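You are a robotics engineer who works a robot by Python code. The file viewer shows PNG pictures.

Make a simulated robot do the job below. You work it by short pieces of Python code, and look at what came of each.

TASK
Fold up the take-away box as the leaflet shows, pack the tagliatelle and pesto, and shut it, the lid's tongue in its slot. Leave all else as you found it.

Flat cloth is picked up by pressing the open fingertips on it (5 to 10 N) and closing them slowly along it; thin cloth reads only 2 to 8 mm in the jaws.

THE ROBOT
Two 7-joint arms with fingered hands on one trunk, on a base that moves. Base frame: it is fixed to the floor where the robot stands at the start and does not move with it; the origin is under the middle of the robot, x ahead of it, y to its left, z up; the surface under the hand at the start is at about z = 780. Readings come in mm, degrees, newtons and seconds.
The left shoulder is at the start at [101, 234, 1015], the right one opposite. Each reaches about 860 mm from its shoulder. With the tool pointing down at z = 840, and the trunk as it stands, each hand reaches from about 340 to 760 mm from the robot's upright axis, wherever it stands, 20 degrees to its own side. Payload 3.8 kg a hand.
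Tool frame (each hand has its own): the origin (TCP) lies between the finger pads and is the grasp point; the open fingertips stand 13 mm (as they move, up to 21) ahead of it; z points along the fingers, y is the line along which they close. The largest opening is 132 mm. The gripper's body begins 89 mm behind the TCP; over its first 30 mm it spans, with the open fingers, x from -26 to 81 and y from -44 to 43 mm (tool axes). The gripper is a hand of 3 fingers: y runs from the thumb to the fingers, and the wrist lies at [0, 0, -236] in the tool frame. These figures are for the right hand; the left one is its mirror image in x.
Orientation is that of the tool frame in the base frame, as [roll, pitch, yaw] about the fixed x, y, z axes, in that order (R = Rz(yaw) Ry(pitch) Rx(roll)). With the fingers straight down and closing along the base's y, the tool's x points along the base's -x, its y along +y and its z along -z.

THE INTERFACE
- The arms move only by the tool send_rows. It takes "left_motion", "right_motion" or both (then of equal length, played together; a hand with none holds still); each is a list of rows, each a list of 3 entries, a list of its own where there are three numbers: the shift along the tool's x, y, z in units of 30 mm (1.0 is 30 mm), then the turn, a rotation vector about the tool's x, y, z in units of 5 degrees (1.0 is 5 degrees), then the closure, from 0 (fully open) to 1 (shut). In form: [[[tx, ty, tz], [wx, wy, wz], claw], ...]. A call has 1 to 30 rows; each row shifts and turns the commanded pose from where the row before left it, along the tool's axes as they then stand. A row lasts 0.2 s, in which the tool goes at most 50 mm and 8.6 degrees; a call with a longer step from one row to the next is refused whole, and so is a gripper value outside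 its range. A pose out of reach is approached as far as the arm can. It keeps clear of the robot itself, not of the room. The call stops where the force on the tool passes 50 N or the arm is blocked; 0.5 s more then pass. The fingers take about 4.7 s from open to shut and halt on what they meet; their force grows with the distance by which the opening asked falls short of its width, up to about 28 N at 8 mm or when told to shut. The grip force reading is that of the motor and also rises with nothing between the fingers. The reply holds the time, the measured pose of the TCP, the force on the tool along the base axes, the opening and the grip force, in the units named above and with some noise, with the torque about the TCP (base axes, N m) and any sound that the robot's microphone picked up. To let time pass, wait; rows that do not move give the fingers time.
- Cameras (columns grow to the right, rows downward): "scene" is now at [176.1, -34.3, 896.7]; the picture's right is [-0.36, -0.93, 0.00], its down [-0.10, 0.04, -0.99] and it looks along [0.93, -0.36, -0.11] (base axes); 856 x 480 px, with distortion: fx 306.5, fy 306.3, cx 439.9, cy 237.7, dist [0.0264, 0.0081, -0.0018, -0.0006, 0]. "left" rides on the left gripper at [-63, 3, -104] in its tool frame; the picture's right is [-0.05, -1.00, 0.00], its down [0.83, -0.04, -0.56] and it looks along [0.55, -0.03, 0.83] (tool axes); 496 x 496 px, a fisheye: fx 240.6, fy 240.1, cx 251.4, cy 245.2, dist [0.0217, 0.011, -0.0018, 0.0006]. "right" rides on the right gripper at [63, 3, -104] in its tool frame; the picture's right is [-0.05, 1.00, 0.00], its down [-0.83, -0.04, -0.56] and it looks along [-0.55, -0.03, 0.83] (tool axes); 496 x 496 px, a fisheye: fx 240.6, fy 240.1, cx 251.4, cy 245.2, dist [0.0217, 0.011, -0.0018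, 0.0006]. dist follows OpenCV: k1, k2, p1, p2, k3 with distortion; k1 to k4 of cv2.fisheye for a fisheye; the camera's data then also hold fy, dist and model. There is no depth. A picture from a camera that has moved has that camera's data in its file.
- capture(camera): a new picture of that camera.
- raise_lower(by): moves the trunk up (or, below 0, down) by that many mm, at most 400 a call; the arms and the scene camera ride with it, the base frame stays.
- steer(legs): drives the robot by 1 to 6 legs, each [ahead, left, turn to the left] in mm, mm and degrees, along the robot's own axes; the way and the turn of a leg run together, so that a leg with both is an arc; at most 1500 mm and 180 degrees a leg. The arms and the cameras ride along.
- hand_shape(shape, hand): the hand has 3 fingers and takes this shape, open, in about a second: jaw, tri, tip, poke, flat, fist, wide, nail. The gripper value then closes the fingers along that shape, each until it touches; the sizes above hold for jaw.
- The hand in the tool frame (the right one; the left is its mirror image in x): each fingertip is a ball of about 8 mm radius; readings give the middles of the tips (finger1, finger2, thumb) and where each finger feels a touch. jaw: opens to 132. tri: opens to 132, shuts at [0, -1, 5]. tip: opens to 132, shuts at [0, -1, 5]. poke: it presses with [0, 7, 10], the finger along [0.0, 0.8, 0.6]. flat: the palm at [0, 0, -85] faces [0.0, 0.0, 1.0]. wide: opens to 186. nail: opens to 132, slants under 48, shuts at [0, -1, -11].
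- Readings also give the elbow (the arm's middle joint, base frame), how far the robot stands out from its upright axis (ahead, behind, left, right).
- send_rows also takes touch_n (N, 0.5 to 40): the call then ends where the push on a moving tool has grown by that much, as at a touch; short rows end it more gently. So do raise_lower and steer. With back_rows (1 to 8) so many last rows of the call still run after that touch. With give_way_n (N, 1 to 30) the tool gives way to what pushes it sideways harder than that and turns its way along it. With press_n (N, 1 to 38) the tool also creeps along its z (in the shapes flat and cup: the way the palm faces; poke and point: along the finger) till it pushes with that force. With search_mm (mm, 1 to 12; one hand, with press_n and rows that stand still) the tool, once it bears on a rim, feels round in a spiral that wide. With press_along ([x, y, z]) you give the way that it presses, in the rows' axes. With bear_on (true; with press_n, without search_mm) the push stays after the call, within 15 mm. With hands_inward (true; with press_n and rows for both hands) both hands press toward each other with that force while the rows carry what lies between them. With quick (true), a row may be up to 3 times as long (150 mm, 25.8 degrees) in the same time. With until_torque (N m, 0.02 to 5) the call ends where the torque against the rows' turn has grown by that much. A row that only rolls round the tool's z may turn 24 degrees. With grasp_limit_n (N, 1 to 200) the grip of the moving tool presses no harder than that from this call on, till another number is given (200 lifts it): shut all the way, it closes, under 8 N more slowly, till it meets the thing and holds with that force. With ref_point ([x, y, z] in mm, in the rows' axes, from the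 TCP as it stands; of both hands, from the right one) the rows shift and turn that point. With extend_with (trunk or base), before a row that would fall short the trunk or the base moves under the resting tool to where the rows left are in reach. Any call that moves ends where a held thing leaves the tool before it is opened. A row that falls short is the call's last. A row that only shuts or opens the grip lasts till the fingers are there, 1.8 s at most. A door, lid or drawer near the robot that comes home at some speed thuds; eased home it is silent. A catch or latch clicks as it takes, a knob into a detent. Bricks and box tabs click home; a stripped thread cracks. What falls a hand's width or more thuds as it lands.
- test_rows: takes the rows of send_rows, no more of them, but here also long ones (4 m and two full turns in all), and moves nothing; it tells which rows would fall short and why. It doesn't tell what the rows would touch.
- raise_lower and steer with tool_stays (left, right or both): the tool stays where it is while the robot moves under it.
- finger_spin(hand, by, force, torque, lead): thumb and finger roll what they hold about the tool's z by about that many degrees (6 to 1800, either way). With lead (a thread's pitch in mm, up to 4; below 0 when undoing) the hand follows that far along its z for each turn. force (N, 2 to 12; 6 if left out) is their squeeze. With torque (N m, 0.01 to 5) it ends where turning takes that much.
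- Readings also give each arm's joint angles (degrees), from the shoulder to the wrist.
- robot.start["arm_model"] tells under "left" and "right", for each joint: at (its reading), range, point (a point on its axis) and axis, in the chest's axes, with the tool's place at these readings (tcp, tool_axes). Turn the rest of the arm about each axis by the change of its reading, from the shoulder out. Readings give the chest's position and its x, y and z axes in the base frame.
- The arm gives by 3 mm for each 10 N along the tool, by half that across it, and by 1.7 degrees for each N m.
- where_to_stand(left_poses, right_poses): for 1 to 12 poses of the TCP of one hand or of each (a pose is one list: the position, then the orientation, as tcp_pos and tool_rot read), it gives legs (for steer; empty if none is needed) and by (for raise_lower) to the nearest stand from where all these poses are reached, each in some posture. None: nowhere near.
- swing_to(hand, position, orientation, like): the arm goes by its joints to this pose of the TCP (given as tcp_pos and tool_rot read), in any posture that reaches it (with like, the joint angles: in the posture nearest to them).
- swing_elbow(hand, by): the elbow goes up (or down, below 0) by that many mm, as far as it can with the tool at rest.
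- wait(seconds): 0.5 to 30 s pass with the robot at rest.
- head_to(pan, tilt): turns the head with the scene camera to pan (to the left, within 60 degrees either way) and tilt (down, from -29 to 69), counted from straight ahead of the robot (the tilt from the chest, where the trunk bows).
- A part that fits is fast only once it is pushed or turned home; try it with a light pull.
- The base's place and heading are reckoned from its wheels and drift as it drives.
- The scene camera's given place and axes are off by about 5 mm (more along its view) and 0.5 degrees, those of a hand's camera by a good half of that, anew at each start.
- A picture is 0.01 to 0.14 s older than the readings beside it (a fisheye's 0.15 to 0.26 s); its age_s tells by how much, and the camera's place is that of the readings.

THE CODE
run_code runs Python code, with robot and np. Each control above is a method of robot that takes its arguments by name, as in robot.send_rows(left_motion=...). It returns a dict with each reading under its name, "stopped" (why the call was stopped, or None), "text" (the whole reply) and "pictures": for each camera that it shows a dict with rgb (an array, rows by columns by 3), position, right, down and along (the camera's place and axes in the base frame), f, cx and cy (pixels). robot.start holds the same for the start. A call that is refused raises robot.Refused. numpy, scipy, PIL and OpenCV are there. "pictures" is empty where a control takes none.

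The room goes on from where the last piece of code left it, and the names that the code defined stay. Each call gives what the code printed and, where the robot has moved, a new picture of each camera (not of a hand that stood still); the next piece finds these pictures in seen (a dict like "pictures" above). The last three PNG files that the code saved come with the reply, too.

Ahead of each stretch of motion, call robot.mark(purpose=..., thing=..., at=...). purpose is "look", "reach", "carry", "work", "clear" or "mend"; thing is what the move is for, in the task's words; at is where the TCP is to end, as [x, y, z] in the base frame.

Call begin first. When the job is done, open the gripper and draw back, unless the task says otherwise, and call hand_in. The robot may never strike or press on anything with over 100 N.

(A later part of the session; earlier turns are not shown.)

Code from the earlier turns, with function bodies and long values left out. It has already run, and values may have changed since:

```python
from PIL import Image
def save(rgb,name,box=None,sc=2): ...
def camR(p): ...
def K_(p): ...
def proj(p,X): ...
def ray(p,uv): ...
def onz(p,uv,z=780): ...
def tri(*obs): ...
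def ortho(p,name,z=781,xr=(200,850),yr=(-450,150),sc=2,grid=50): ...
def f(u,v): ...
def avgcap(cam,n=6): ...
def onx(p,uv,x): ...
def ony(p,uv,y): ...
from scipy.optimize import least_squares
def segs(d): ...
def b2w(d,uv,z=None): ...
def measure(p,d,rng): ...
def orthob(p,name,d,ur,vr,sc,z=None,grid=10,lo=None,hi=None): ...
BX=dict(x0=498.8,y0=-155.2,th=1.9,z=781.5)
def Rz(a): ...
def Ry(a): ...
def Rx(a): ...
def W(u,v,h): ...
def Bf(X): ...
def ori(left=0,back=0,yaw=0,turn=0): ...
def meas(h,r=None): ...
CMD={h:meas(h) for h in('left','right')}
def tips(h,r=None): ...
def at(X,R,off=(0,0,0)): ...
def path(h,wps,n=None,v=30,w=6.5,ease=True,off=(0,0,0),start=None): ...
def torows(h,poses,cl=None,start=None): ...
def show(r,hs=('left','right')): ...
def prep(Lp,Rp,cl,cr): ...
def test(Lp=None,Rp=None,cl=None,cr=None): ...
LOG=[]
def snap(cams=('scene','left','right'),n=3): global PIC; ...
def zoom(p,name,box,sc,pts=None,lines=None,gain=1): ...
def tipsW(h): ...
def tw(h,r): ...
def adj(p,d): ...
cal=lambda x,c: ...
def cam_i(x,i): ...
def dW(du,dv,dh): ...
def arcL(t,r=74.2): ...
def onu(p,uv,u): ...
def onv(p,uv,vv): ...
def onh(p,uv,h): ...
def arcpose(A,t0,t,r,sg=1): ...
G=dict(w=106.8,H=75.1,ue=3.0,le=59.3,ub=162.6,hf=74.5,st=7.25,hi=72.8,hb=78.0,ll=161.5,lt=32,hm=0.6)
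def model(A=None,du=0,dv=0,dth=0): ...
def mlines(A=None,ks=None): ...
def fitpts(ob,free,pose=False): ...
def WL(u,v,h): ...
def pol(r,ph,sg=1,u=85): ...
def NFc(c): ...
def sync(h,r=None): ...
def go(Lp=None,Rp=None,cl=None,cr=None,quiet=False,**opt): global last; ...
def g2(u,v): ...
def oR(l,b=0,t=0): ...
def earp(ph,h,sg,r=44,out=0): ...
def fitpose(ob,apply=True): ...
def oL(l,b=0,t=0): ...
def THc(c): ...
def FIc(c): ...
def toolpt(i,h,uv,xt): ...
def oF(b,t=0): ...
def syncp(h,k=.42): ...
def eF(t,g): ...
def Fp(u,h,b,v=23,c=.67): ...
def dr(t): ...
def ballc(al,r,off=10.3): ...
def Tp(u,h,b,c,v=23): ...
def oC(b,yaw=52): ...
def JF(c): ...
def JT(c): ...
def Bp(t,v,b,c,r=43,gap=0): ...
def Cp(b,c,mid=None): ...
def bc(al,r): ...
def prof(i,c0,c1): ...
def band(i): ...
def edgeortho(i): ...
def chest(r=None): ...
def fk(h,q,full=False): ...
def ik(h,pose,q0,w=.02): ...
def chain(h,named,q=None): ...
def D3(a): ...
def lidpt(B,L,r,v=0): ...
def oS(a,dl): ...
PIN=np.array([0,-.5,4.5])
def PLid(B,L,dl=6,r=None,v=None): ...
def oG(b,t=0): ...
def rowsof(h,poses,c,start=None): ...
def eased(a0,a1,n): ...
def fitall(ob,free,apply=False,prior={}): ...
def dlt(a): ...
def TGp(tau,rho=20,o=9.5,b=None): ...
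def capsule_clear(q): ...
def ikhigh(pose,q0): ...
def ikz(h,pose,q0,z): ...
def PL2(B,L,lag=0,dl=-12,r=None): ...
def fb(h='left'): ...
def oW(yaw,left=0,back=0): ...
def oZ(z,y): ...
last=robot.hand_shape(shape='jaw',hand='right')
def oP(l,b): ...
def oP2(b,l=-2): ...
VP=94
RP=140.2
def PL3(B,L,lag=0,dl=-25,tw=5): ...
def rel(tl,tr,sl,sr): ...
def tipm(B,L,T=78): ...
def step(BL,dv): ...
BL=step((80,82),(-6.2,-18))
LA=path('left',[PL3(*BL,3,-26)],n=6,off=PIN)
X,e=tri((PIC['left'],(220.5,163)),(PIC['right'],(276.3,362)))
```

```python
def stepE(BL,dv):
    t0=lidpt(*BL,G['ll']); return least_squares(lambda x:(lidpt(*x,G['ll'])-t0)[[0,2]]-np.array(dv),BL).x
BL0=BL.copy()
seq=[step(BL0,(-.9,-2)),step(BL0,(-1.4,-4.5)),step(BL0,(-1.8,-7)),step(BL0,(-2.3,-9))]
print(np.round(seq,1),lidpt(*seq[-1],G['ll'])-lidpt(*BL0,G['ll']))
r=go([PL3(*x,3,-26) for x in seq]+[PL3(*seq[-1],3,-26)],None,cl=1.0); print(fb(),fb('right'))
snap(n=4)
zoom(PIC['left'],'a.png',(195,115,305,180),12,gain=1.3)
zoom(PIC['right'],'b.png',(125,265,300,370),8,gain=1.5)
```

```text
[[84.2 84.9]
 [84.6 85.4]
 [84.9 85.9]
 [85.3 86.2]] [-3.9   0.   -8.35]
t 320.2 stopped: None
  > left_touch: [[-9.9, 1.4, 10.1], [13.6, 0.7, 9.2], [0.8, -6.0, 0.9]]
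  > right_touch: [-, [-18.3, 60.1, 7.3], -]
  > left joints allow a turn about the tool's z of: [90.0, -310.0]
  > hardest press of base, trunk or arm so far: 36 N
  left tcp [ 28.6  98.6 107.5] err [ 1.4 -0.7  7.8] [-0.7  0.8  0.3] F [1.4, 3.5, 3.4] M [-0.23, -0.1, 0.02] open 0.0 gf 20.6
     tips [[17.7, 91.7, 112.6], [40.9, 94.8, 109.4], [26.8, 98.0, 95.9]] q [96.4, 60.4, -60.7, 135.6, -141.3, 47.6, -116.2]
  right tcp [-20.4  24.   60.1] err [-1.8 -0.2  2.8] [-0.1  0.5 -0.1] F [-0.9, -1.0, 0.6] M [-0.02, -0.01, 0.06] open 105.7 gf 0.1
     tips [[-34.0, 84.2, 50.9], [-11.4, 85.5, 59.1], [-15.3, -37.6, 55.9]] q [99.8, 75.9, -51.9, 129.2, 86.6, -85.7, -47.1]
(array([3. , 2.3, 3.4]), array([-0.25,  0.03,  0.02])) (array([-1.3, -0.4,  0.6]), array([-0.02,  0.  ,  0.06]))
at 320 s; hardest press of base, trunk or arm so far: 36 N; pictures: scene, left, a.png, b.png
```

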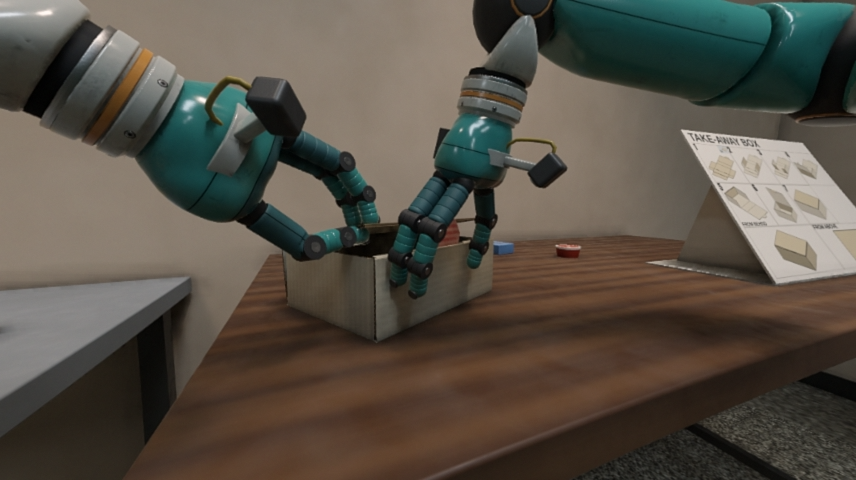

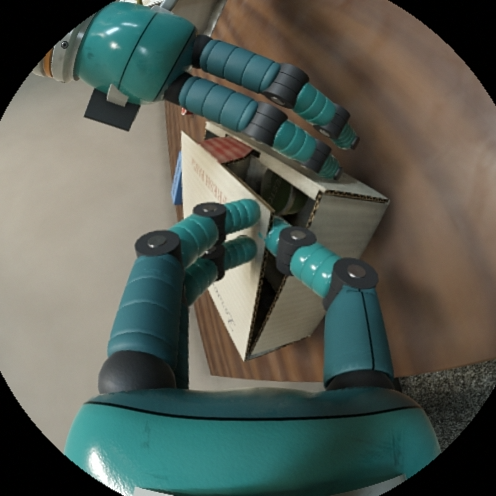

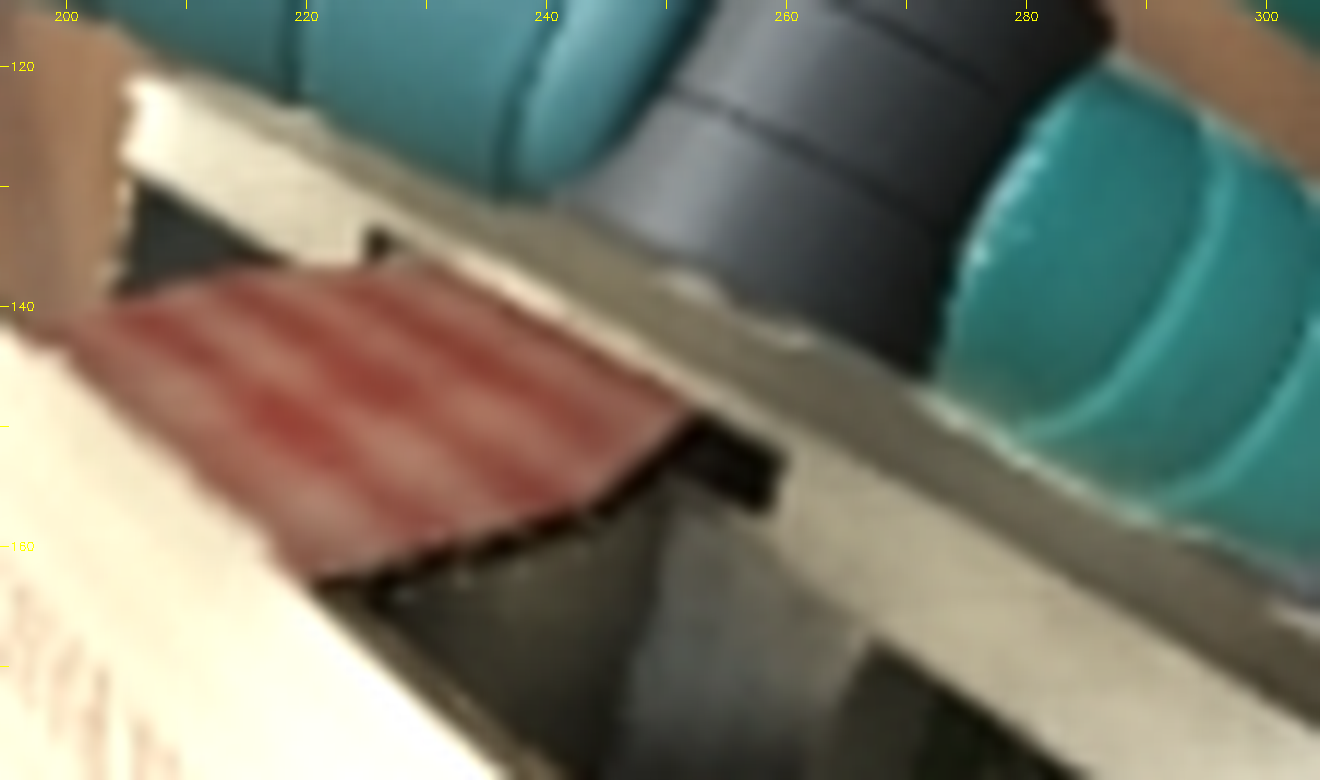

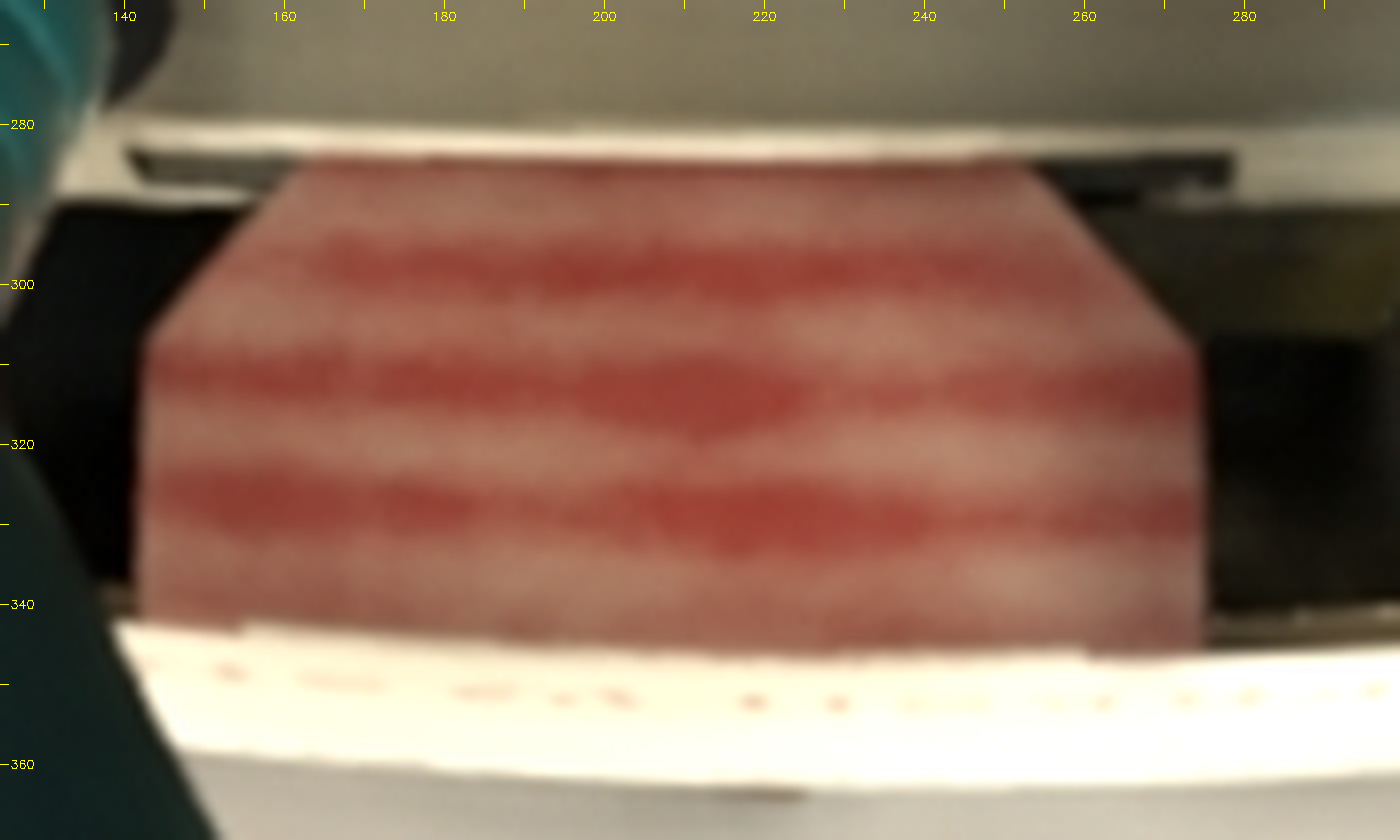

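```python
import inspect
snap()
print(G, RP,VP,PIN)
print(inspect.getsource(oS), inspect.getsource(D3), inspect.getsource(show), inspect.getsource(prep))
print(last['text'])
Image.fromarray(PIC['scene']['rgb'].astype(np.uint8)).resize((1712,960),Image.LANCZOS).save('s.png')
Image.fromarray(PIC['left']['rgb'].astype(np.uint8)).resize((992,992),Image.LANCZOS).save('l.png')
Image.fromarray(PIC['right']['rgb'].astype(np.uint8)).resize((992,992),Image.LANCZOS).save('r.png')
```

```text
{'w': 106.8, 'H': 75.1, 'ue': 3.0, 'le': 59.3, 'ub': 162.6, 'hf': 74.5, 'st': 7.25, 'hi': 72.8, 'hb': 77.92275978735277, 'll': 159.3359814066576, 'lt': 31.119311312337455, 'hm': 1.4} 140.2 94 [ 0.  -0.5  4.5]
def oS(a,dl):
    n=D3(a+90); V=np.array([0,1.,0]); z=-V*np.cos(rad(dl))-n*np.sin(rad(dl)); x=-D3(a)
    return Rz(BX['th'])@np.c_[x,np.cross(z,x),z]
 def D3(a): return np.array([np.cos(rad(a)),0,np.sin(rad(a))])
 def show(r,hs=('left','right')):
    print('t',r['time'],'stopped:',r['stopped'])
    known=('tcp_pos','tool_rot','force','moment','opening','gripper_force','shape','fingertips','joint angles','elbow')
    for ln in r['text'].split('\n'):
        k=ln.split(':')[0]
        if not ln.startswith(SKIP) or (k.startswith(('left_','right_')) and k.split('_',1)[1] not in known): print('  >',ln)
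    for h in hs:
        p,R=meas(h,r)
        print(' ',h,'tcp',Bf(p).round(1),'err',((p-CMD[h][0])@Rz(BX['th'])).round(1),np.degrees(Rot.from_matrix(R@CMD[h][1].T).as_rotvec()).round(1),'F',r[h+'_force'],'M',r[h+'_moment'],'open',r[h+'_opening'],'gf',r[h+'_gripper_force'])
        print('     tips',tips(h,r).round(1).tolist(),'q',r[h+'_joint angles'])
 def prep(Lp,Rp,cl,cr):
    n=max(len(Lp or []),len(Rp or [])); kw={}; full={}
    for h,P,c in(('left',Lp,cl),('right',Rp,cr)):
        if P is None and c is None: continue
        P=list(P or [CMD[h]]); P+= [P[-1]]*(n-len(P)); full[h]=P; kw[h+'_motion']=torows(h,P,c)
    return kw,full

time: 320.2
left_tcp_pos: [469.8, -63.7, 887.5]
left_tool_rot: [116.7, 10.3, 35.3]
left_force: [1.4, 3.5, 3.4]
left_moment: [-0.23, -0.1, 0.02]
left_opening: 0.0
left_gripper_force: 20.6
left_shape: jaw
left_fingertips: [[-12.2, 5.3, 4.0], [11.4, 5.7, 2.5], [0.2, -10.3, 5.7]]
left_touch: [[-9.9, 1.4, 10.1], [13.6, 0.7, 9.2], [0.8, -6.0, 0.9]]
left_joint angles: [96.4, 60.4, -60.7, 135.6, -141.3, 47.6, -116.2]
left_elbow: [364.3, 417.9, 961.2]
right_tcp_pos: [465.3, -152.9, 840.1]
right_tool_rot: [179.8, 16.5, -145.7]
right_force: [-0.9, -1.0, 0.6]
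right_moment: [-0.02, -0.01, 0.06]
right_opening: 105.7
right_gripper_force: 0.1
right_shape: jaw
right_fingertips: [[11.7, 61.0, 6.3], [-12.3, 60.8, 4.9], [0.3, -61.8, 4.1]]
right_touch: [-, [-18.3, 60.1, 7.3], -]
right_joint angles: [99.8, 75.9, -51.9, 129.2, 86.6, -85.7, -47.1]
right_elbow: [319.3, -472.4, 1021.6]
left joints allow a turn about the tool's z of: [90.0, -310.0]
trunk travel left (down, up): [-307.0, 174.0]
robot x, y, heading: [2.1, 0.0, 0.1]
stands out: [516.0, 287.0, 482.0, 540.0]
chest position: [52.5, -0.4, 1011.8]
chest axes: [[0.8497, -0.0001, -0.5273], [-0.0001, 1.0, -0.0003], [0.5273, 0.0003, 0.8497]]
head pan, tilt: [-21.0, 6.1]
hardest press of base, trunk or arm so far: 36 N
at 320 s; hardest press of base, trunk or arm so far: 36 N; pictures: s.png, l.png, r.png
```

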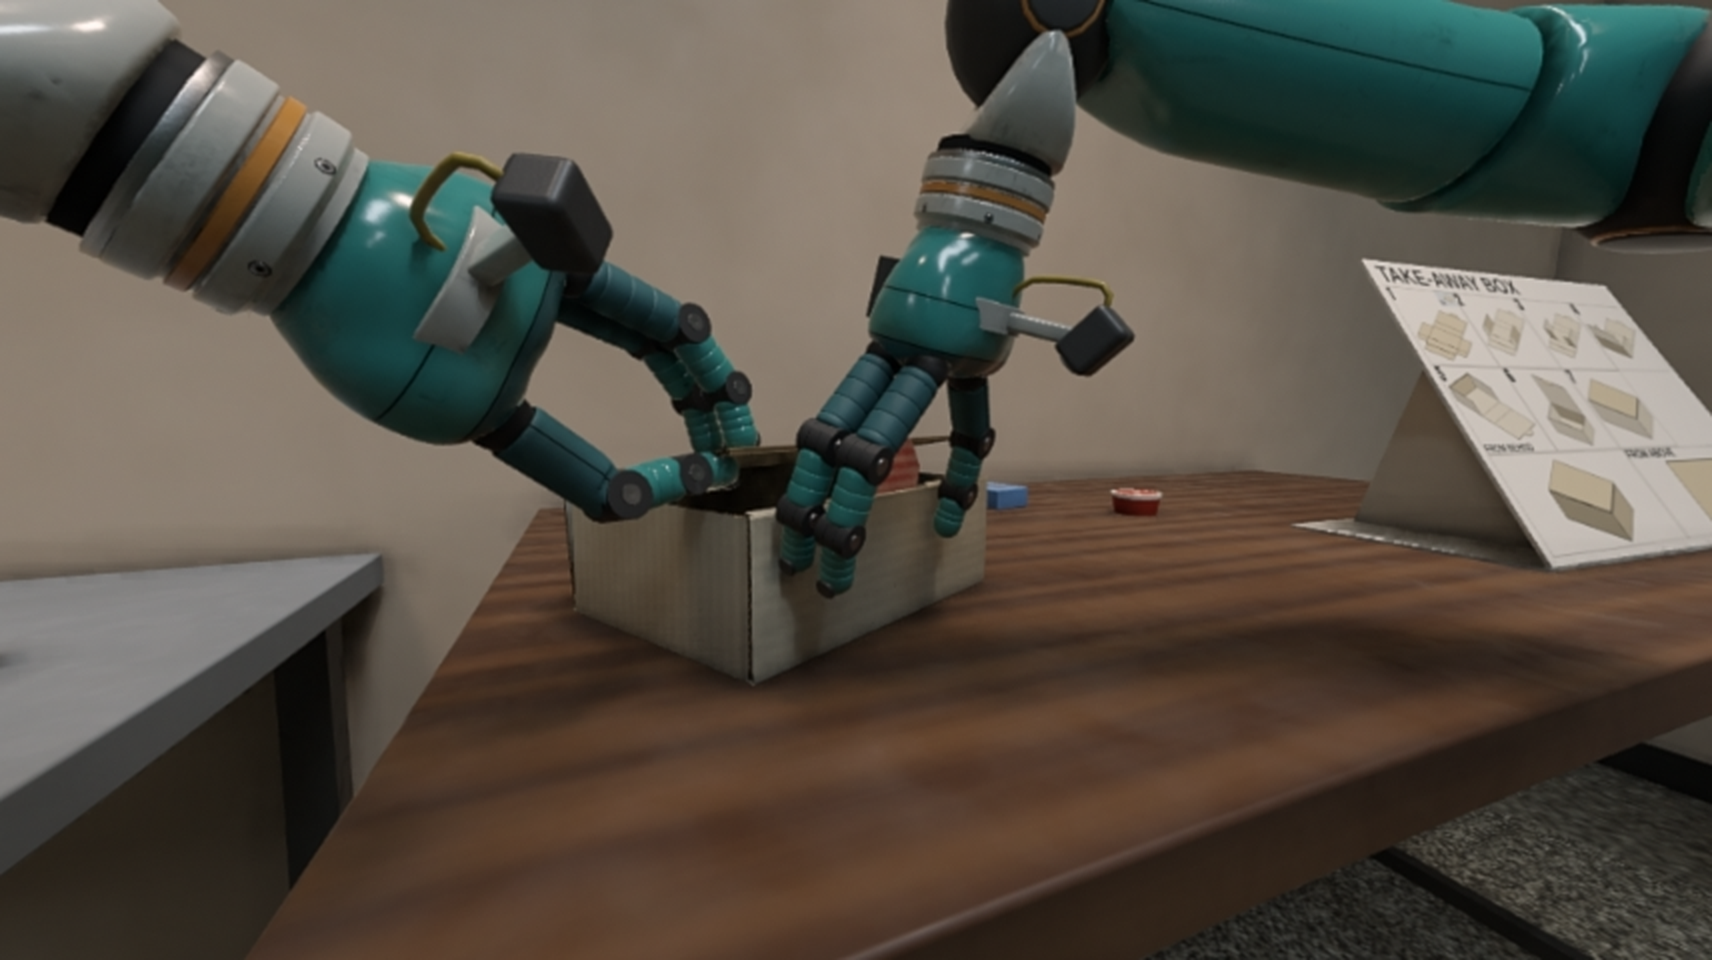

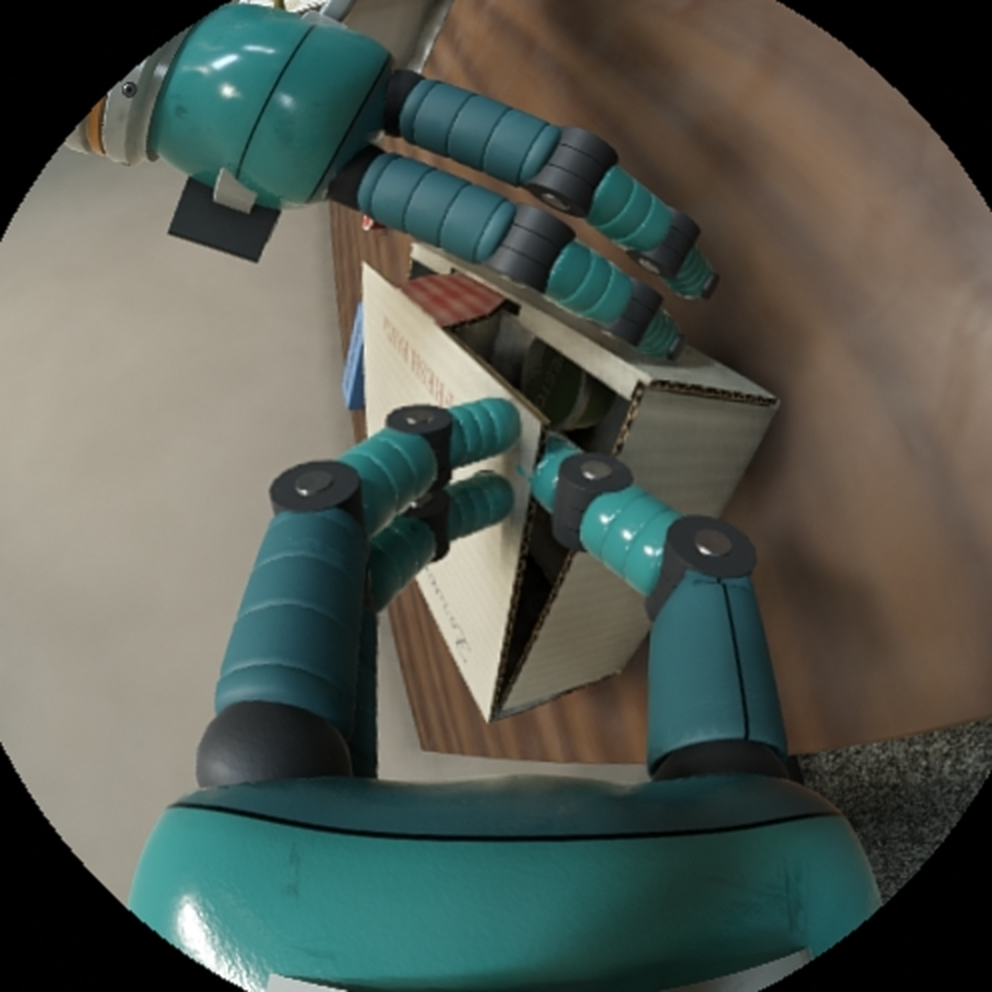

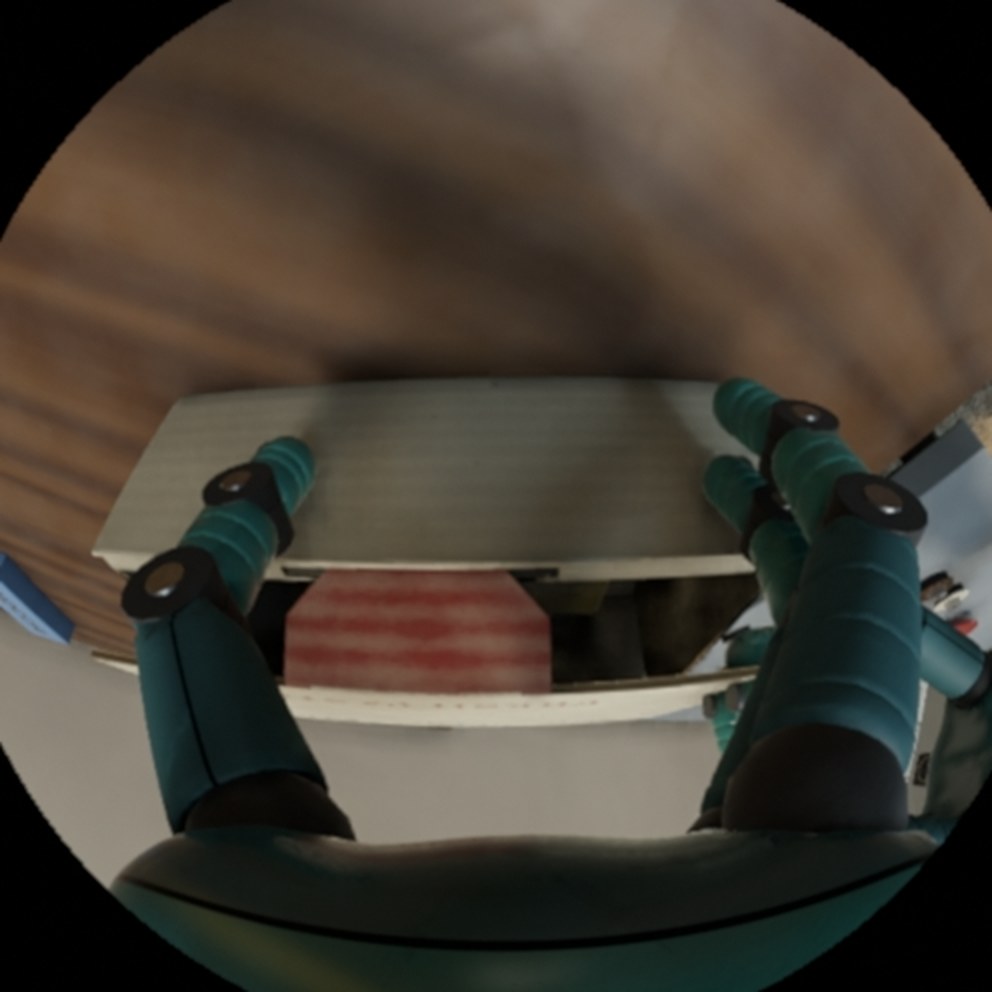

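```python
BLc=np.array(seq[-1]); print(BLc, lidpt(*BLc,G['ll']))
for d in [(-4,-2),(-7,-5),(-9,-8),(-9.5,-10)]:
    b=stepE(BLc,d); print(d,b.round(1), lidpt(*b,G['ll']).round(1), Bf(PL3(*b,3,-26)[0]).round(1))
print(Bf(CMD['left'][0]).round(1), Bf(PL3(*BLc,3,-26)[0]).round(1))
zoom(PIC['right'],'r.png',(110,260,320,370),6,gain=1.5)
zoom(PIC['left'],'l.png',(170,110,340,240),7,gain=1.2)
zoom(PIC['scene'],'s.png',(340,195,510,280),8,gain=1.4)
```

```text
[85.32 86.19] [ 11.37   0.   102.6 ]
(-4, -2) [88.  84.3] [  7.4   0.  100.6] [23.2 99.3 98. ]
(-7, -5) [90.  83.5] [ 4.4  0.  97.6] [20.2 99.3 95.4]
(-9, -8) [91.2 83.3] [ 2.4  0.  94.6] [18.2 99.3 92.7]
(-9.5, -10) [91.4 83.8] [ 1.9  0.  92.6] [17.7 99.3 91. ]
[27.2 99.3 99.7] [27.2 99.3 99.7]
at 320 s; hardest press of base, trunk or arm so far: 36 N; pictures: r.png, l.png, s.png
```

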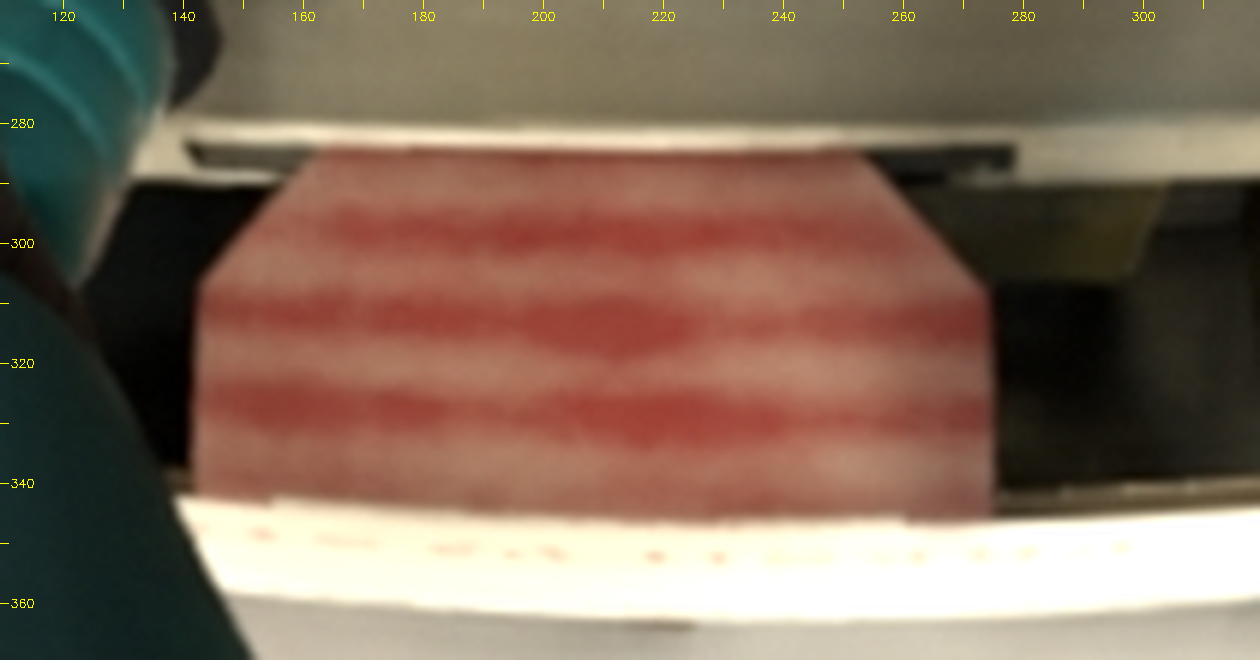

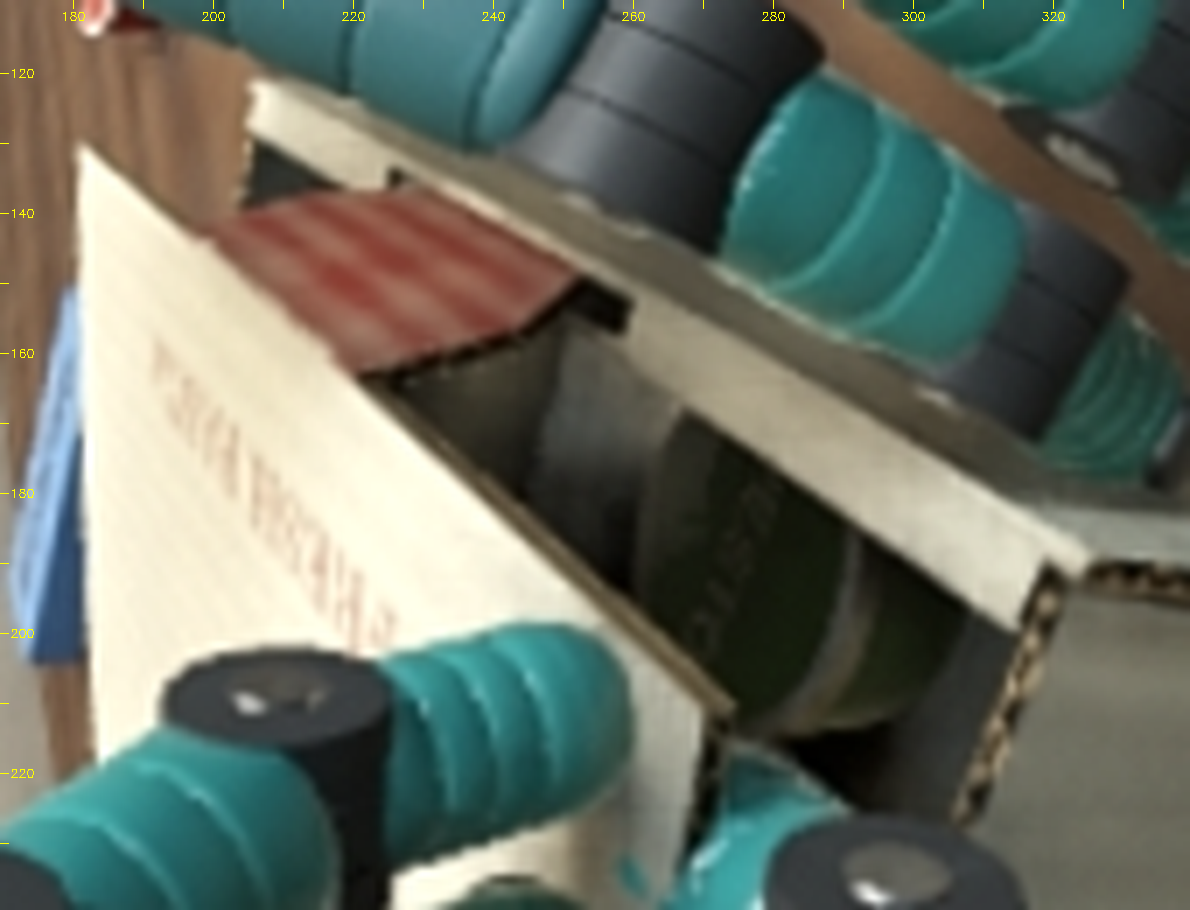

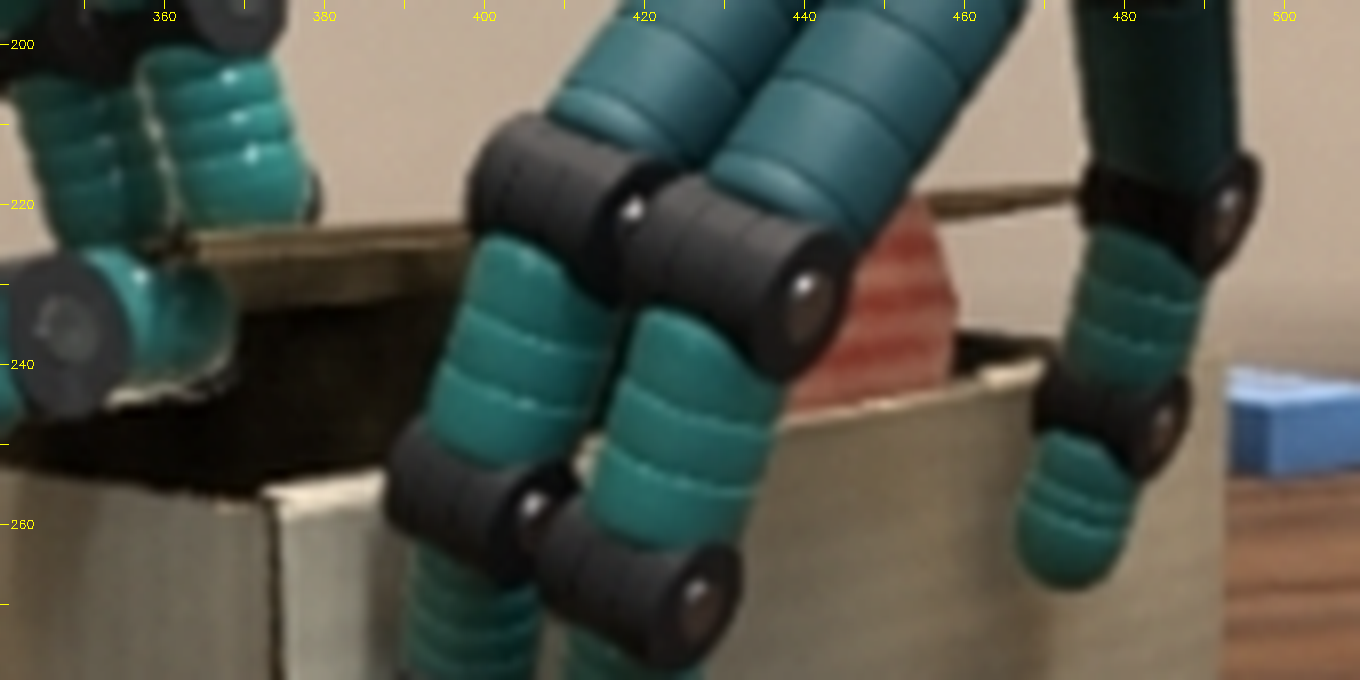

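```python
ds=[(-1.5,-.4),(-3.5,-1.5),(-5.3,-3),(-6.8,-4.7),(-7.8,-6.2),(-8.2,-7)]
seq=[stepE(BLc,d) for d in ds]
Lp=[PL3(*b,3,-26) for b in seq]
robot.mark(purpose='work',thing="the lid's tongue into its slot",at=Lp[-1][0].round(0).tolist())
r=go(Lp,None,touch_n=14)
print(fb('left'),fb('right'))
snap()
zoom(PIC['right'],'r.png',(110,260,320,370),6,gain=1.5)
zoom(PIC['left'],'l.png',(170,110,340,260),6,gain=1.2)
zoom(PIC['scene'],'s.png',(270,185,510,350),6,gain=1.4)
```

```text
t 321.8 stopped: None
  > left_touch: [[-14.0, 4.9, 10.6], [8.2, 2.6, 9.7], [0.5, -3.3, 1.3]]
  > right_touch: [-, [-16.8, 62.0, 9.9], -]
  > left joints allow a turn about the tool's z of: [90.0, -290.0]
  > hardest press of base, trunk or arm so far: 36 N
  left tcp [ 21.4  99.6 107.8] err [ 2.5  0.3 14.2] [-1.1  0.5  0.1] F [2.5, 5.6, 14.5] M [-0.46, -0.09, 0.04] open 0.0 gf 20.2
     tips [[11.5, 90.5, 113.7], [33.8, 93.5, 110.4], [19.8, 99.4, 97.7]] q [96.1, 59.3, -61.1, 137.1, -144.6, 50.0, -116.0]
  right tcp [-20.7  24.3  60.3] err [-2.1  0.1  3. ] [-0.2  0.6  0.2] F [-3.1, -2.5, 0.5] M [0.02, 0.02, 0.22] open 106.1 gf 0.0
     tips [[-34.6, 84.4, 51.2], [-11.8, 85.2, 58.5], [-15.3, -37.3, 56.1]] q [99.8, 75.9, -51.9, 129.1, 86.7, -85.7, -47.4]
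(array([ 5. ,  3.6, 14.5]), array([-0.44,  0.16,  0.04])) (array([-3.9, -0.6,  0.5]), array([0.03, 0.01, 0.22]))
at 322 s; hardest press of base, trunk or arm so far: 36 N; pictures: scene, left, r.png, l.png, s.png
```

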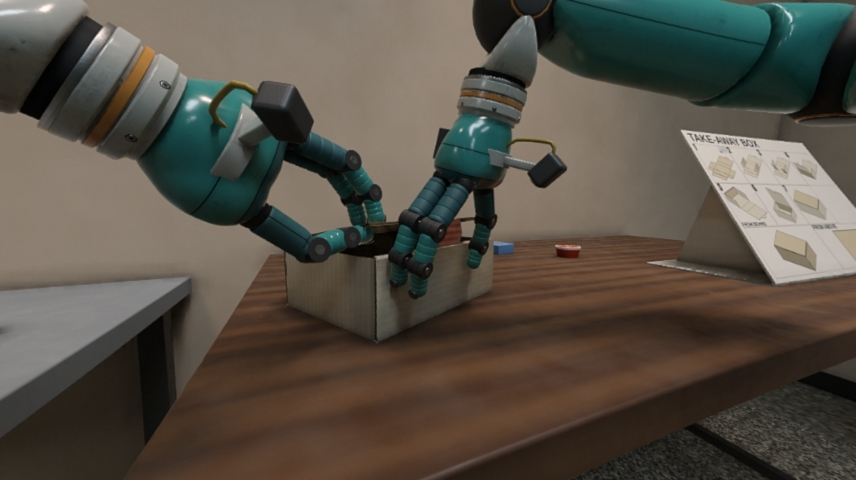

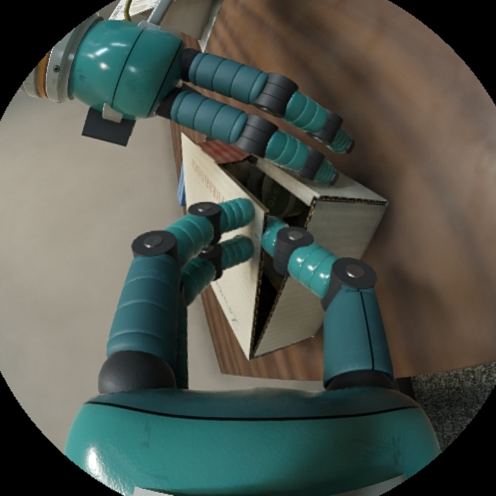

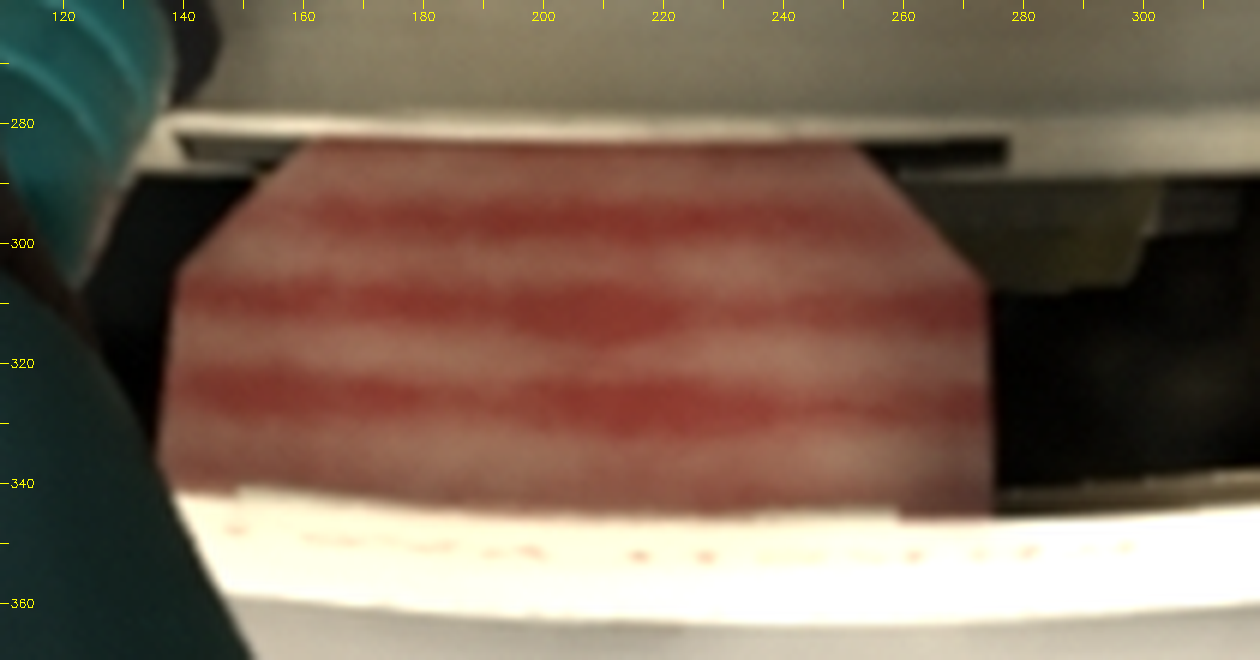

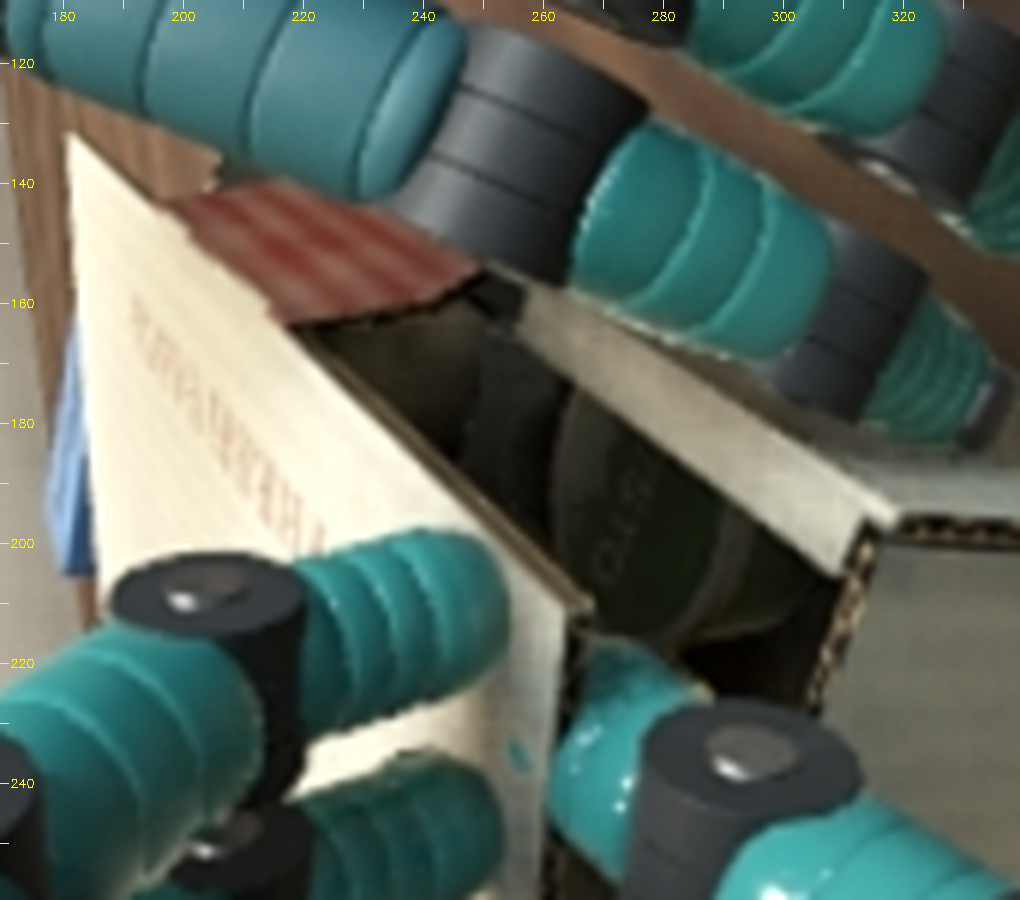

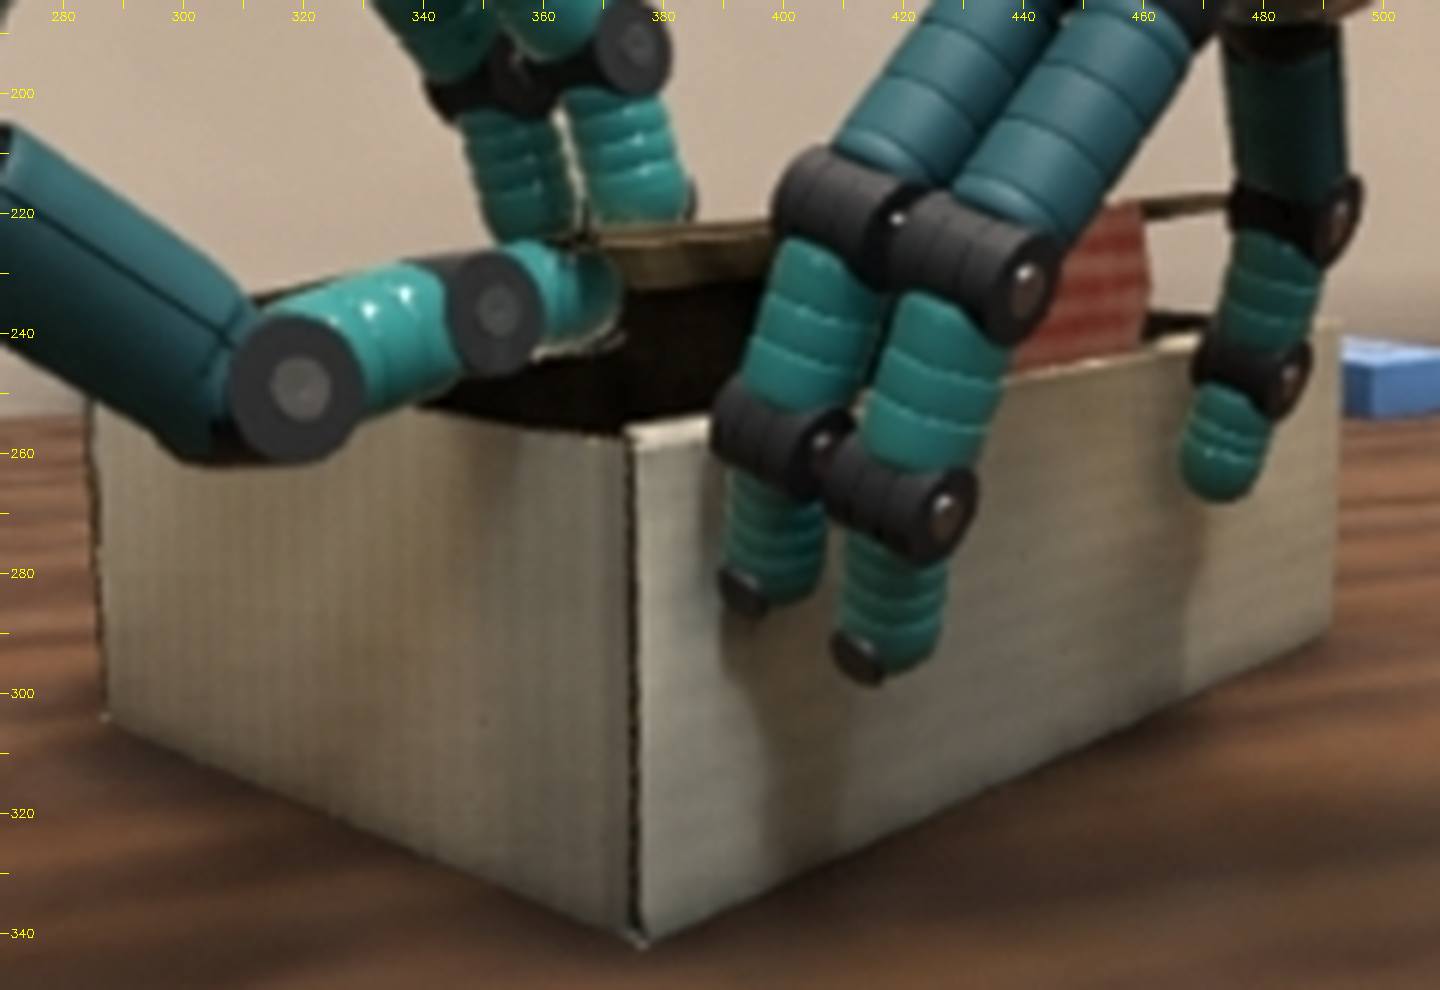

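```python
print(len(LOG))
for i in range(-7,0):
    l,raw=LOG[i]; print(i,l['time'],list(raw), Bf(np.array(l['left_tcp_pos'])).round(1),(np.array(l['left_force'])@Rz(BX['th'])).round(1))
snap(n=8)
for c in PIC: print(c,Bf(PIC[c]['position']).round(1))
def strip(cam,box,sc,idx,gain=1.5,axis=0):
    ims=[]
    for i in idx:
        zoom(LOG[i][1][cam],'tmp.jpg',box,sc,gain=gain); ims.append(np.array(Image.open('tmp.jpg')))
    return np.concatenate(ims,axis)
ts=[LOG[i][0]['time'] for i in range(len(LOG))]
idx=[max(i for i,t in enumerate(ts) if t==tt) for tt in sorted(set(ts))[-4:]]; print(idx,[ts[i] for i in idx])
Image.fromarray(strip('right',(130,272,290,312),9,idx)).save('r.png')
Image.fromarray(strip('left',(215,125,270,175),9,idx,1.4,1)).save('l.png')
```

```text
83
-7 307.3 ['scene', 'left', 'right'] [190.3  97.7 187.5] [-0.2  1.  -0.9]
-6 312.5 ['scene', 'left', 'right'] [190.6  97.6 187.3] [-0.6  1.1  0. ]
-5 317.6 ['scene', 'left', 'right'] [ 42.4  97.1 126.2] [ 1.5  0.5 -0.3]
-4 319.1 ['scene', 'left', 'right'] [ 33.2  98.4 113.3] [ 1.2  1.4 -0.1]
-3 320.2 ['scene', 'left', 'right'] [ 28.6  98.6 107.5] [3.  2.3 3.4]
-2 320.2 ['scene', 'left', 'right'] [ 28.6  98.6 107.5] [3.  2.3 3.4]
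-1 321.8 ['scene', 'left', 'right'] [ 21.4  99.6 107.8] [ 5.   3.6 14.5]
scene [-213.1  276.8  125.7]
left [-46.7 191.8 168.5]
right [-106.3   18.2  140.9]
[78, 79, 81, 83] [317.6, 319.1, 320.2, 321.8]
at 322 s; hardest press of base, trunk or arm so far: 36 N; pictures: r.png, l.png
```

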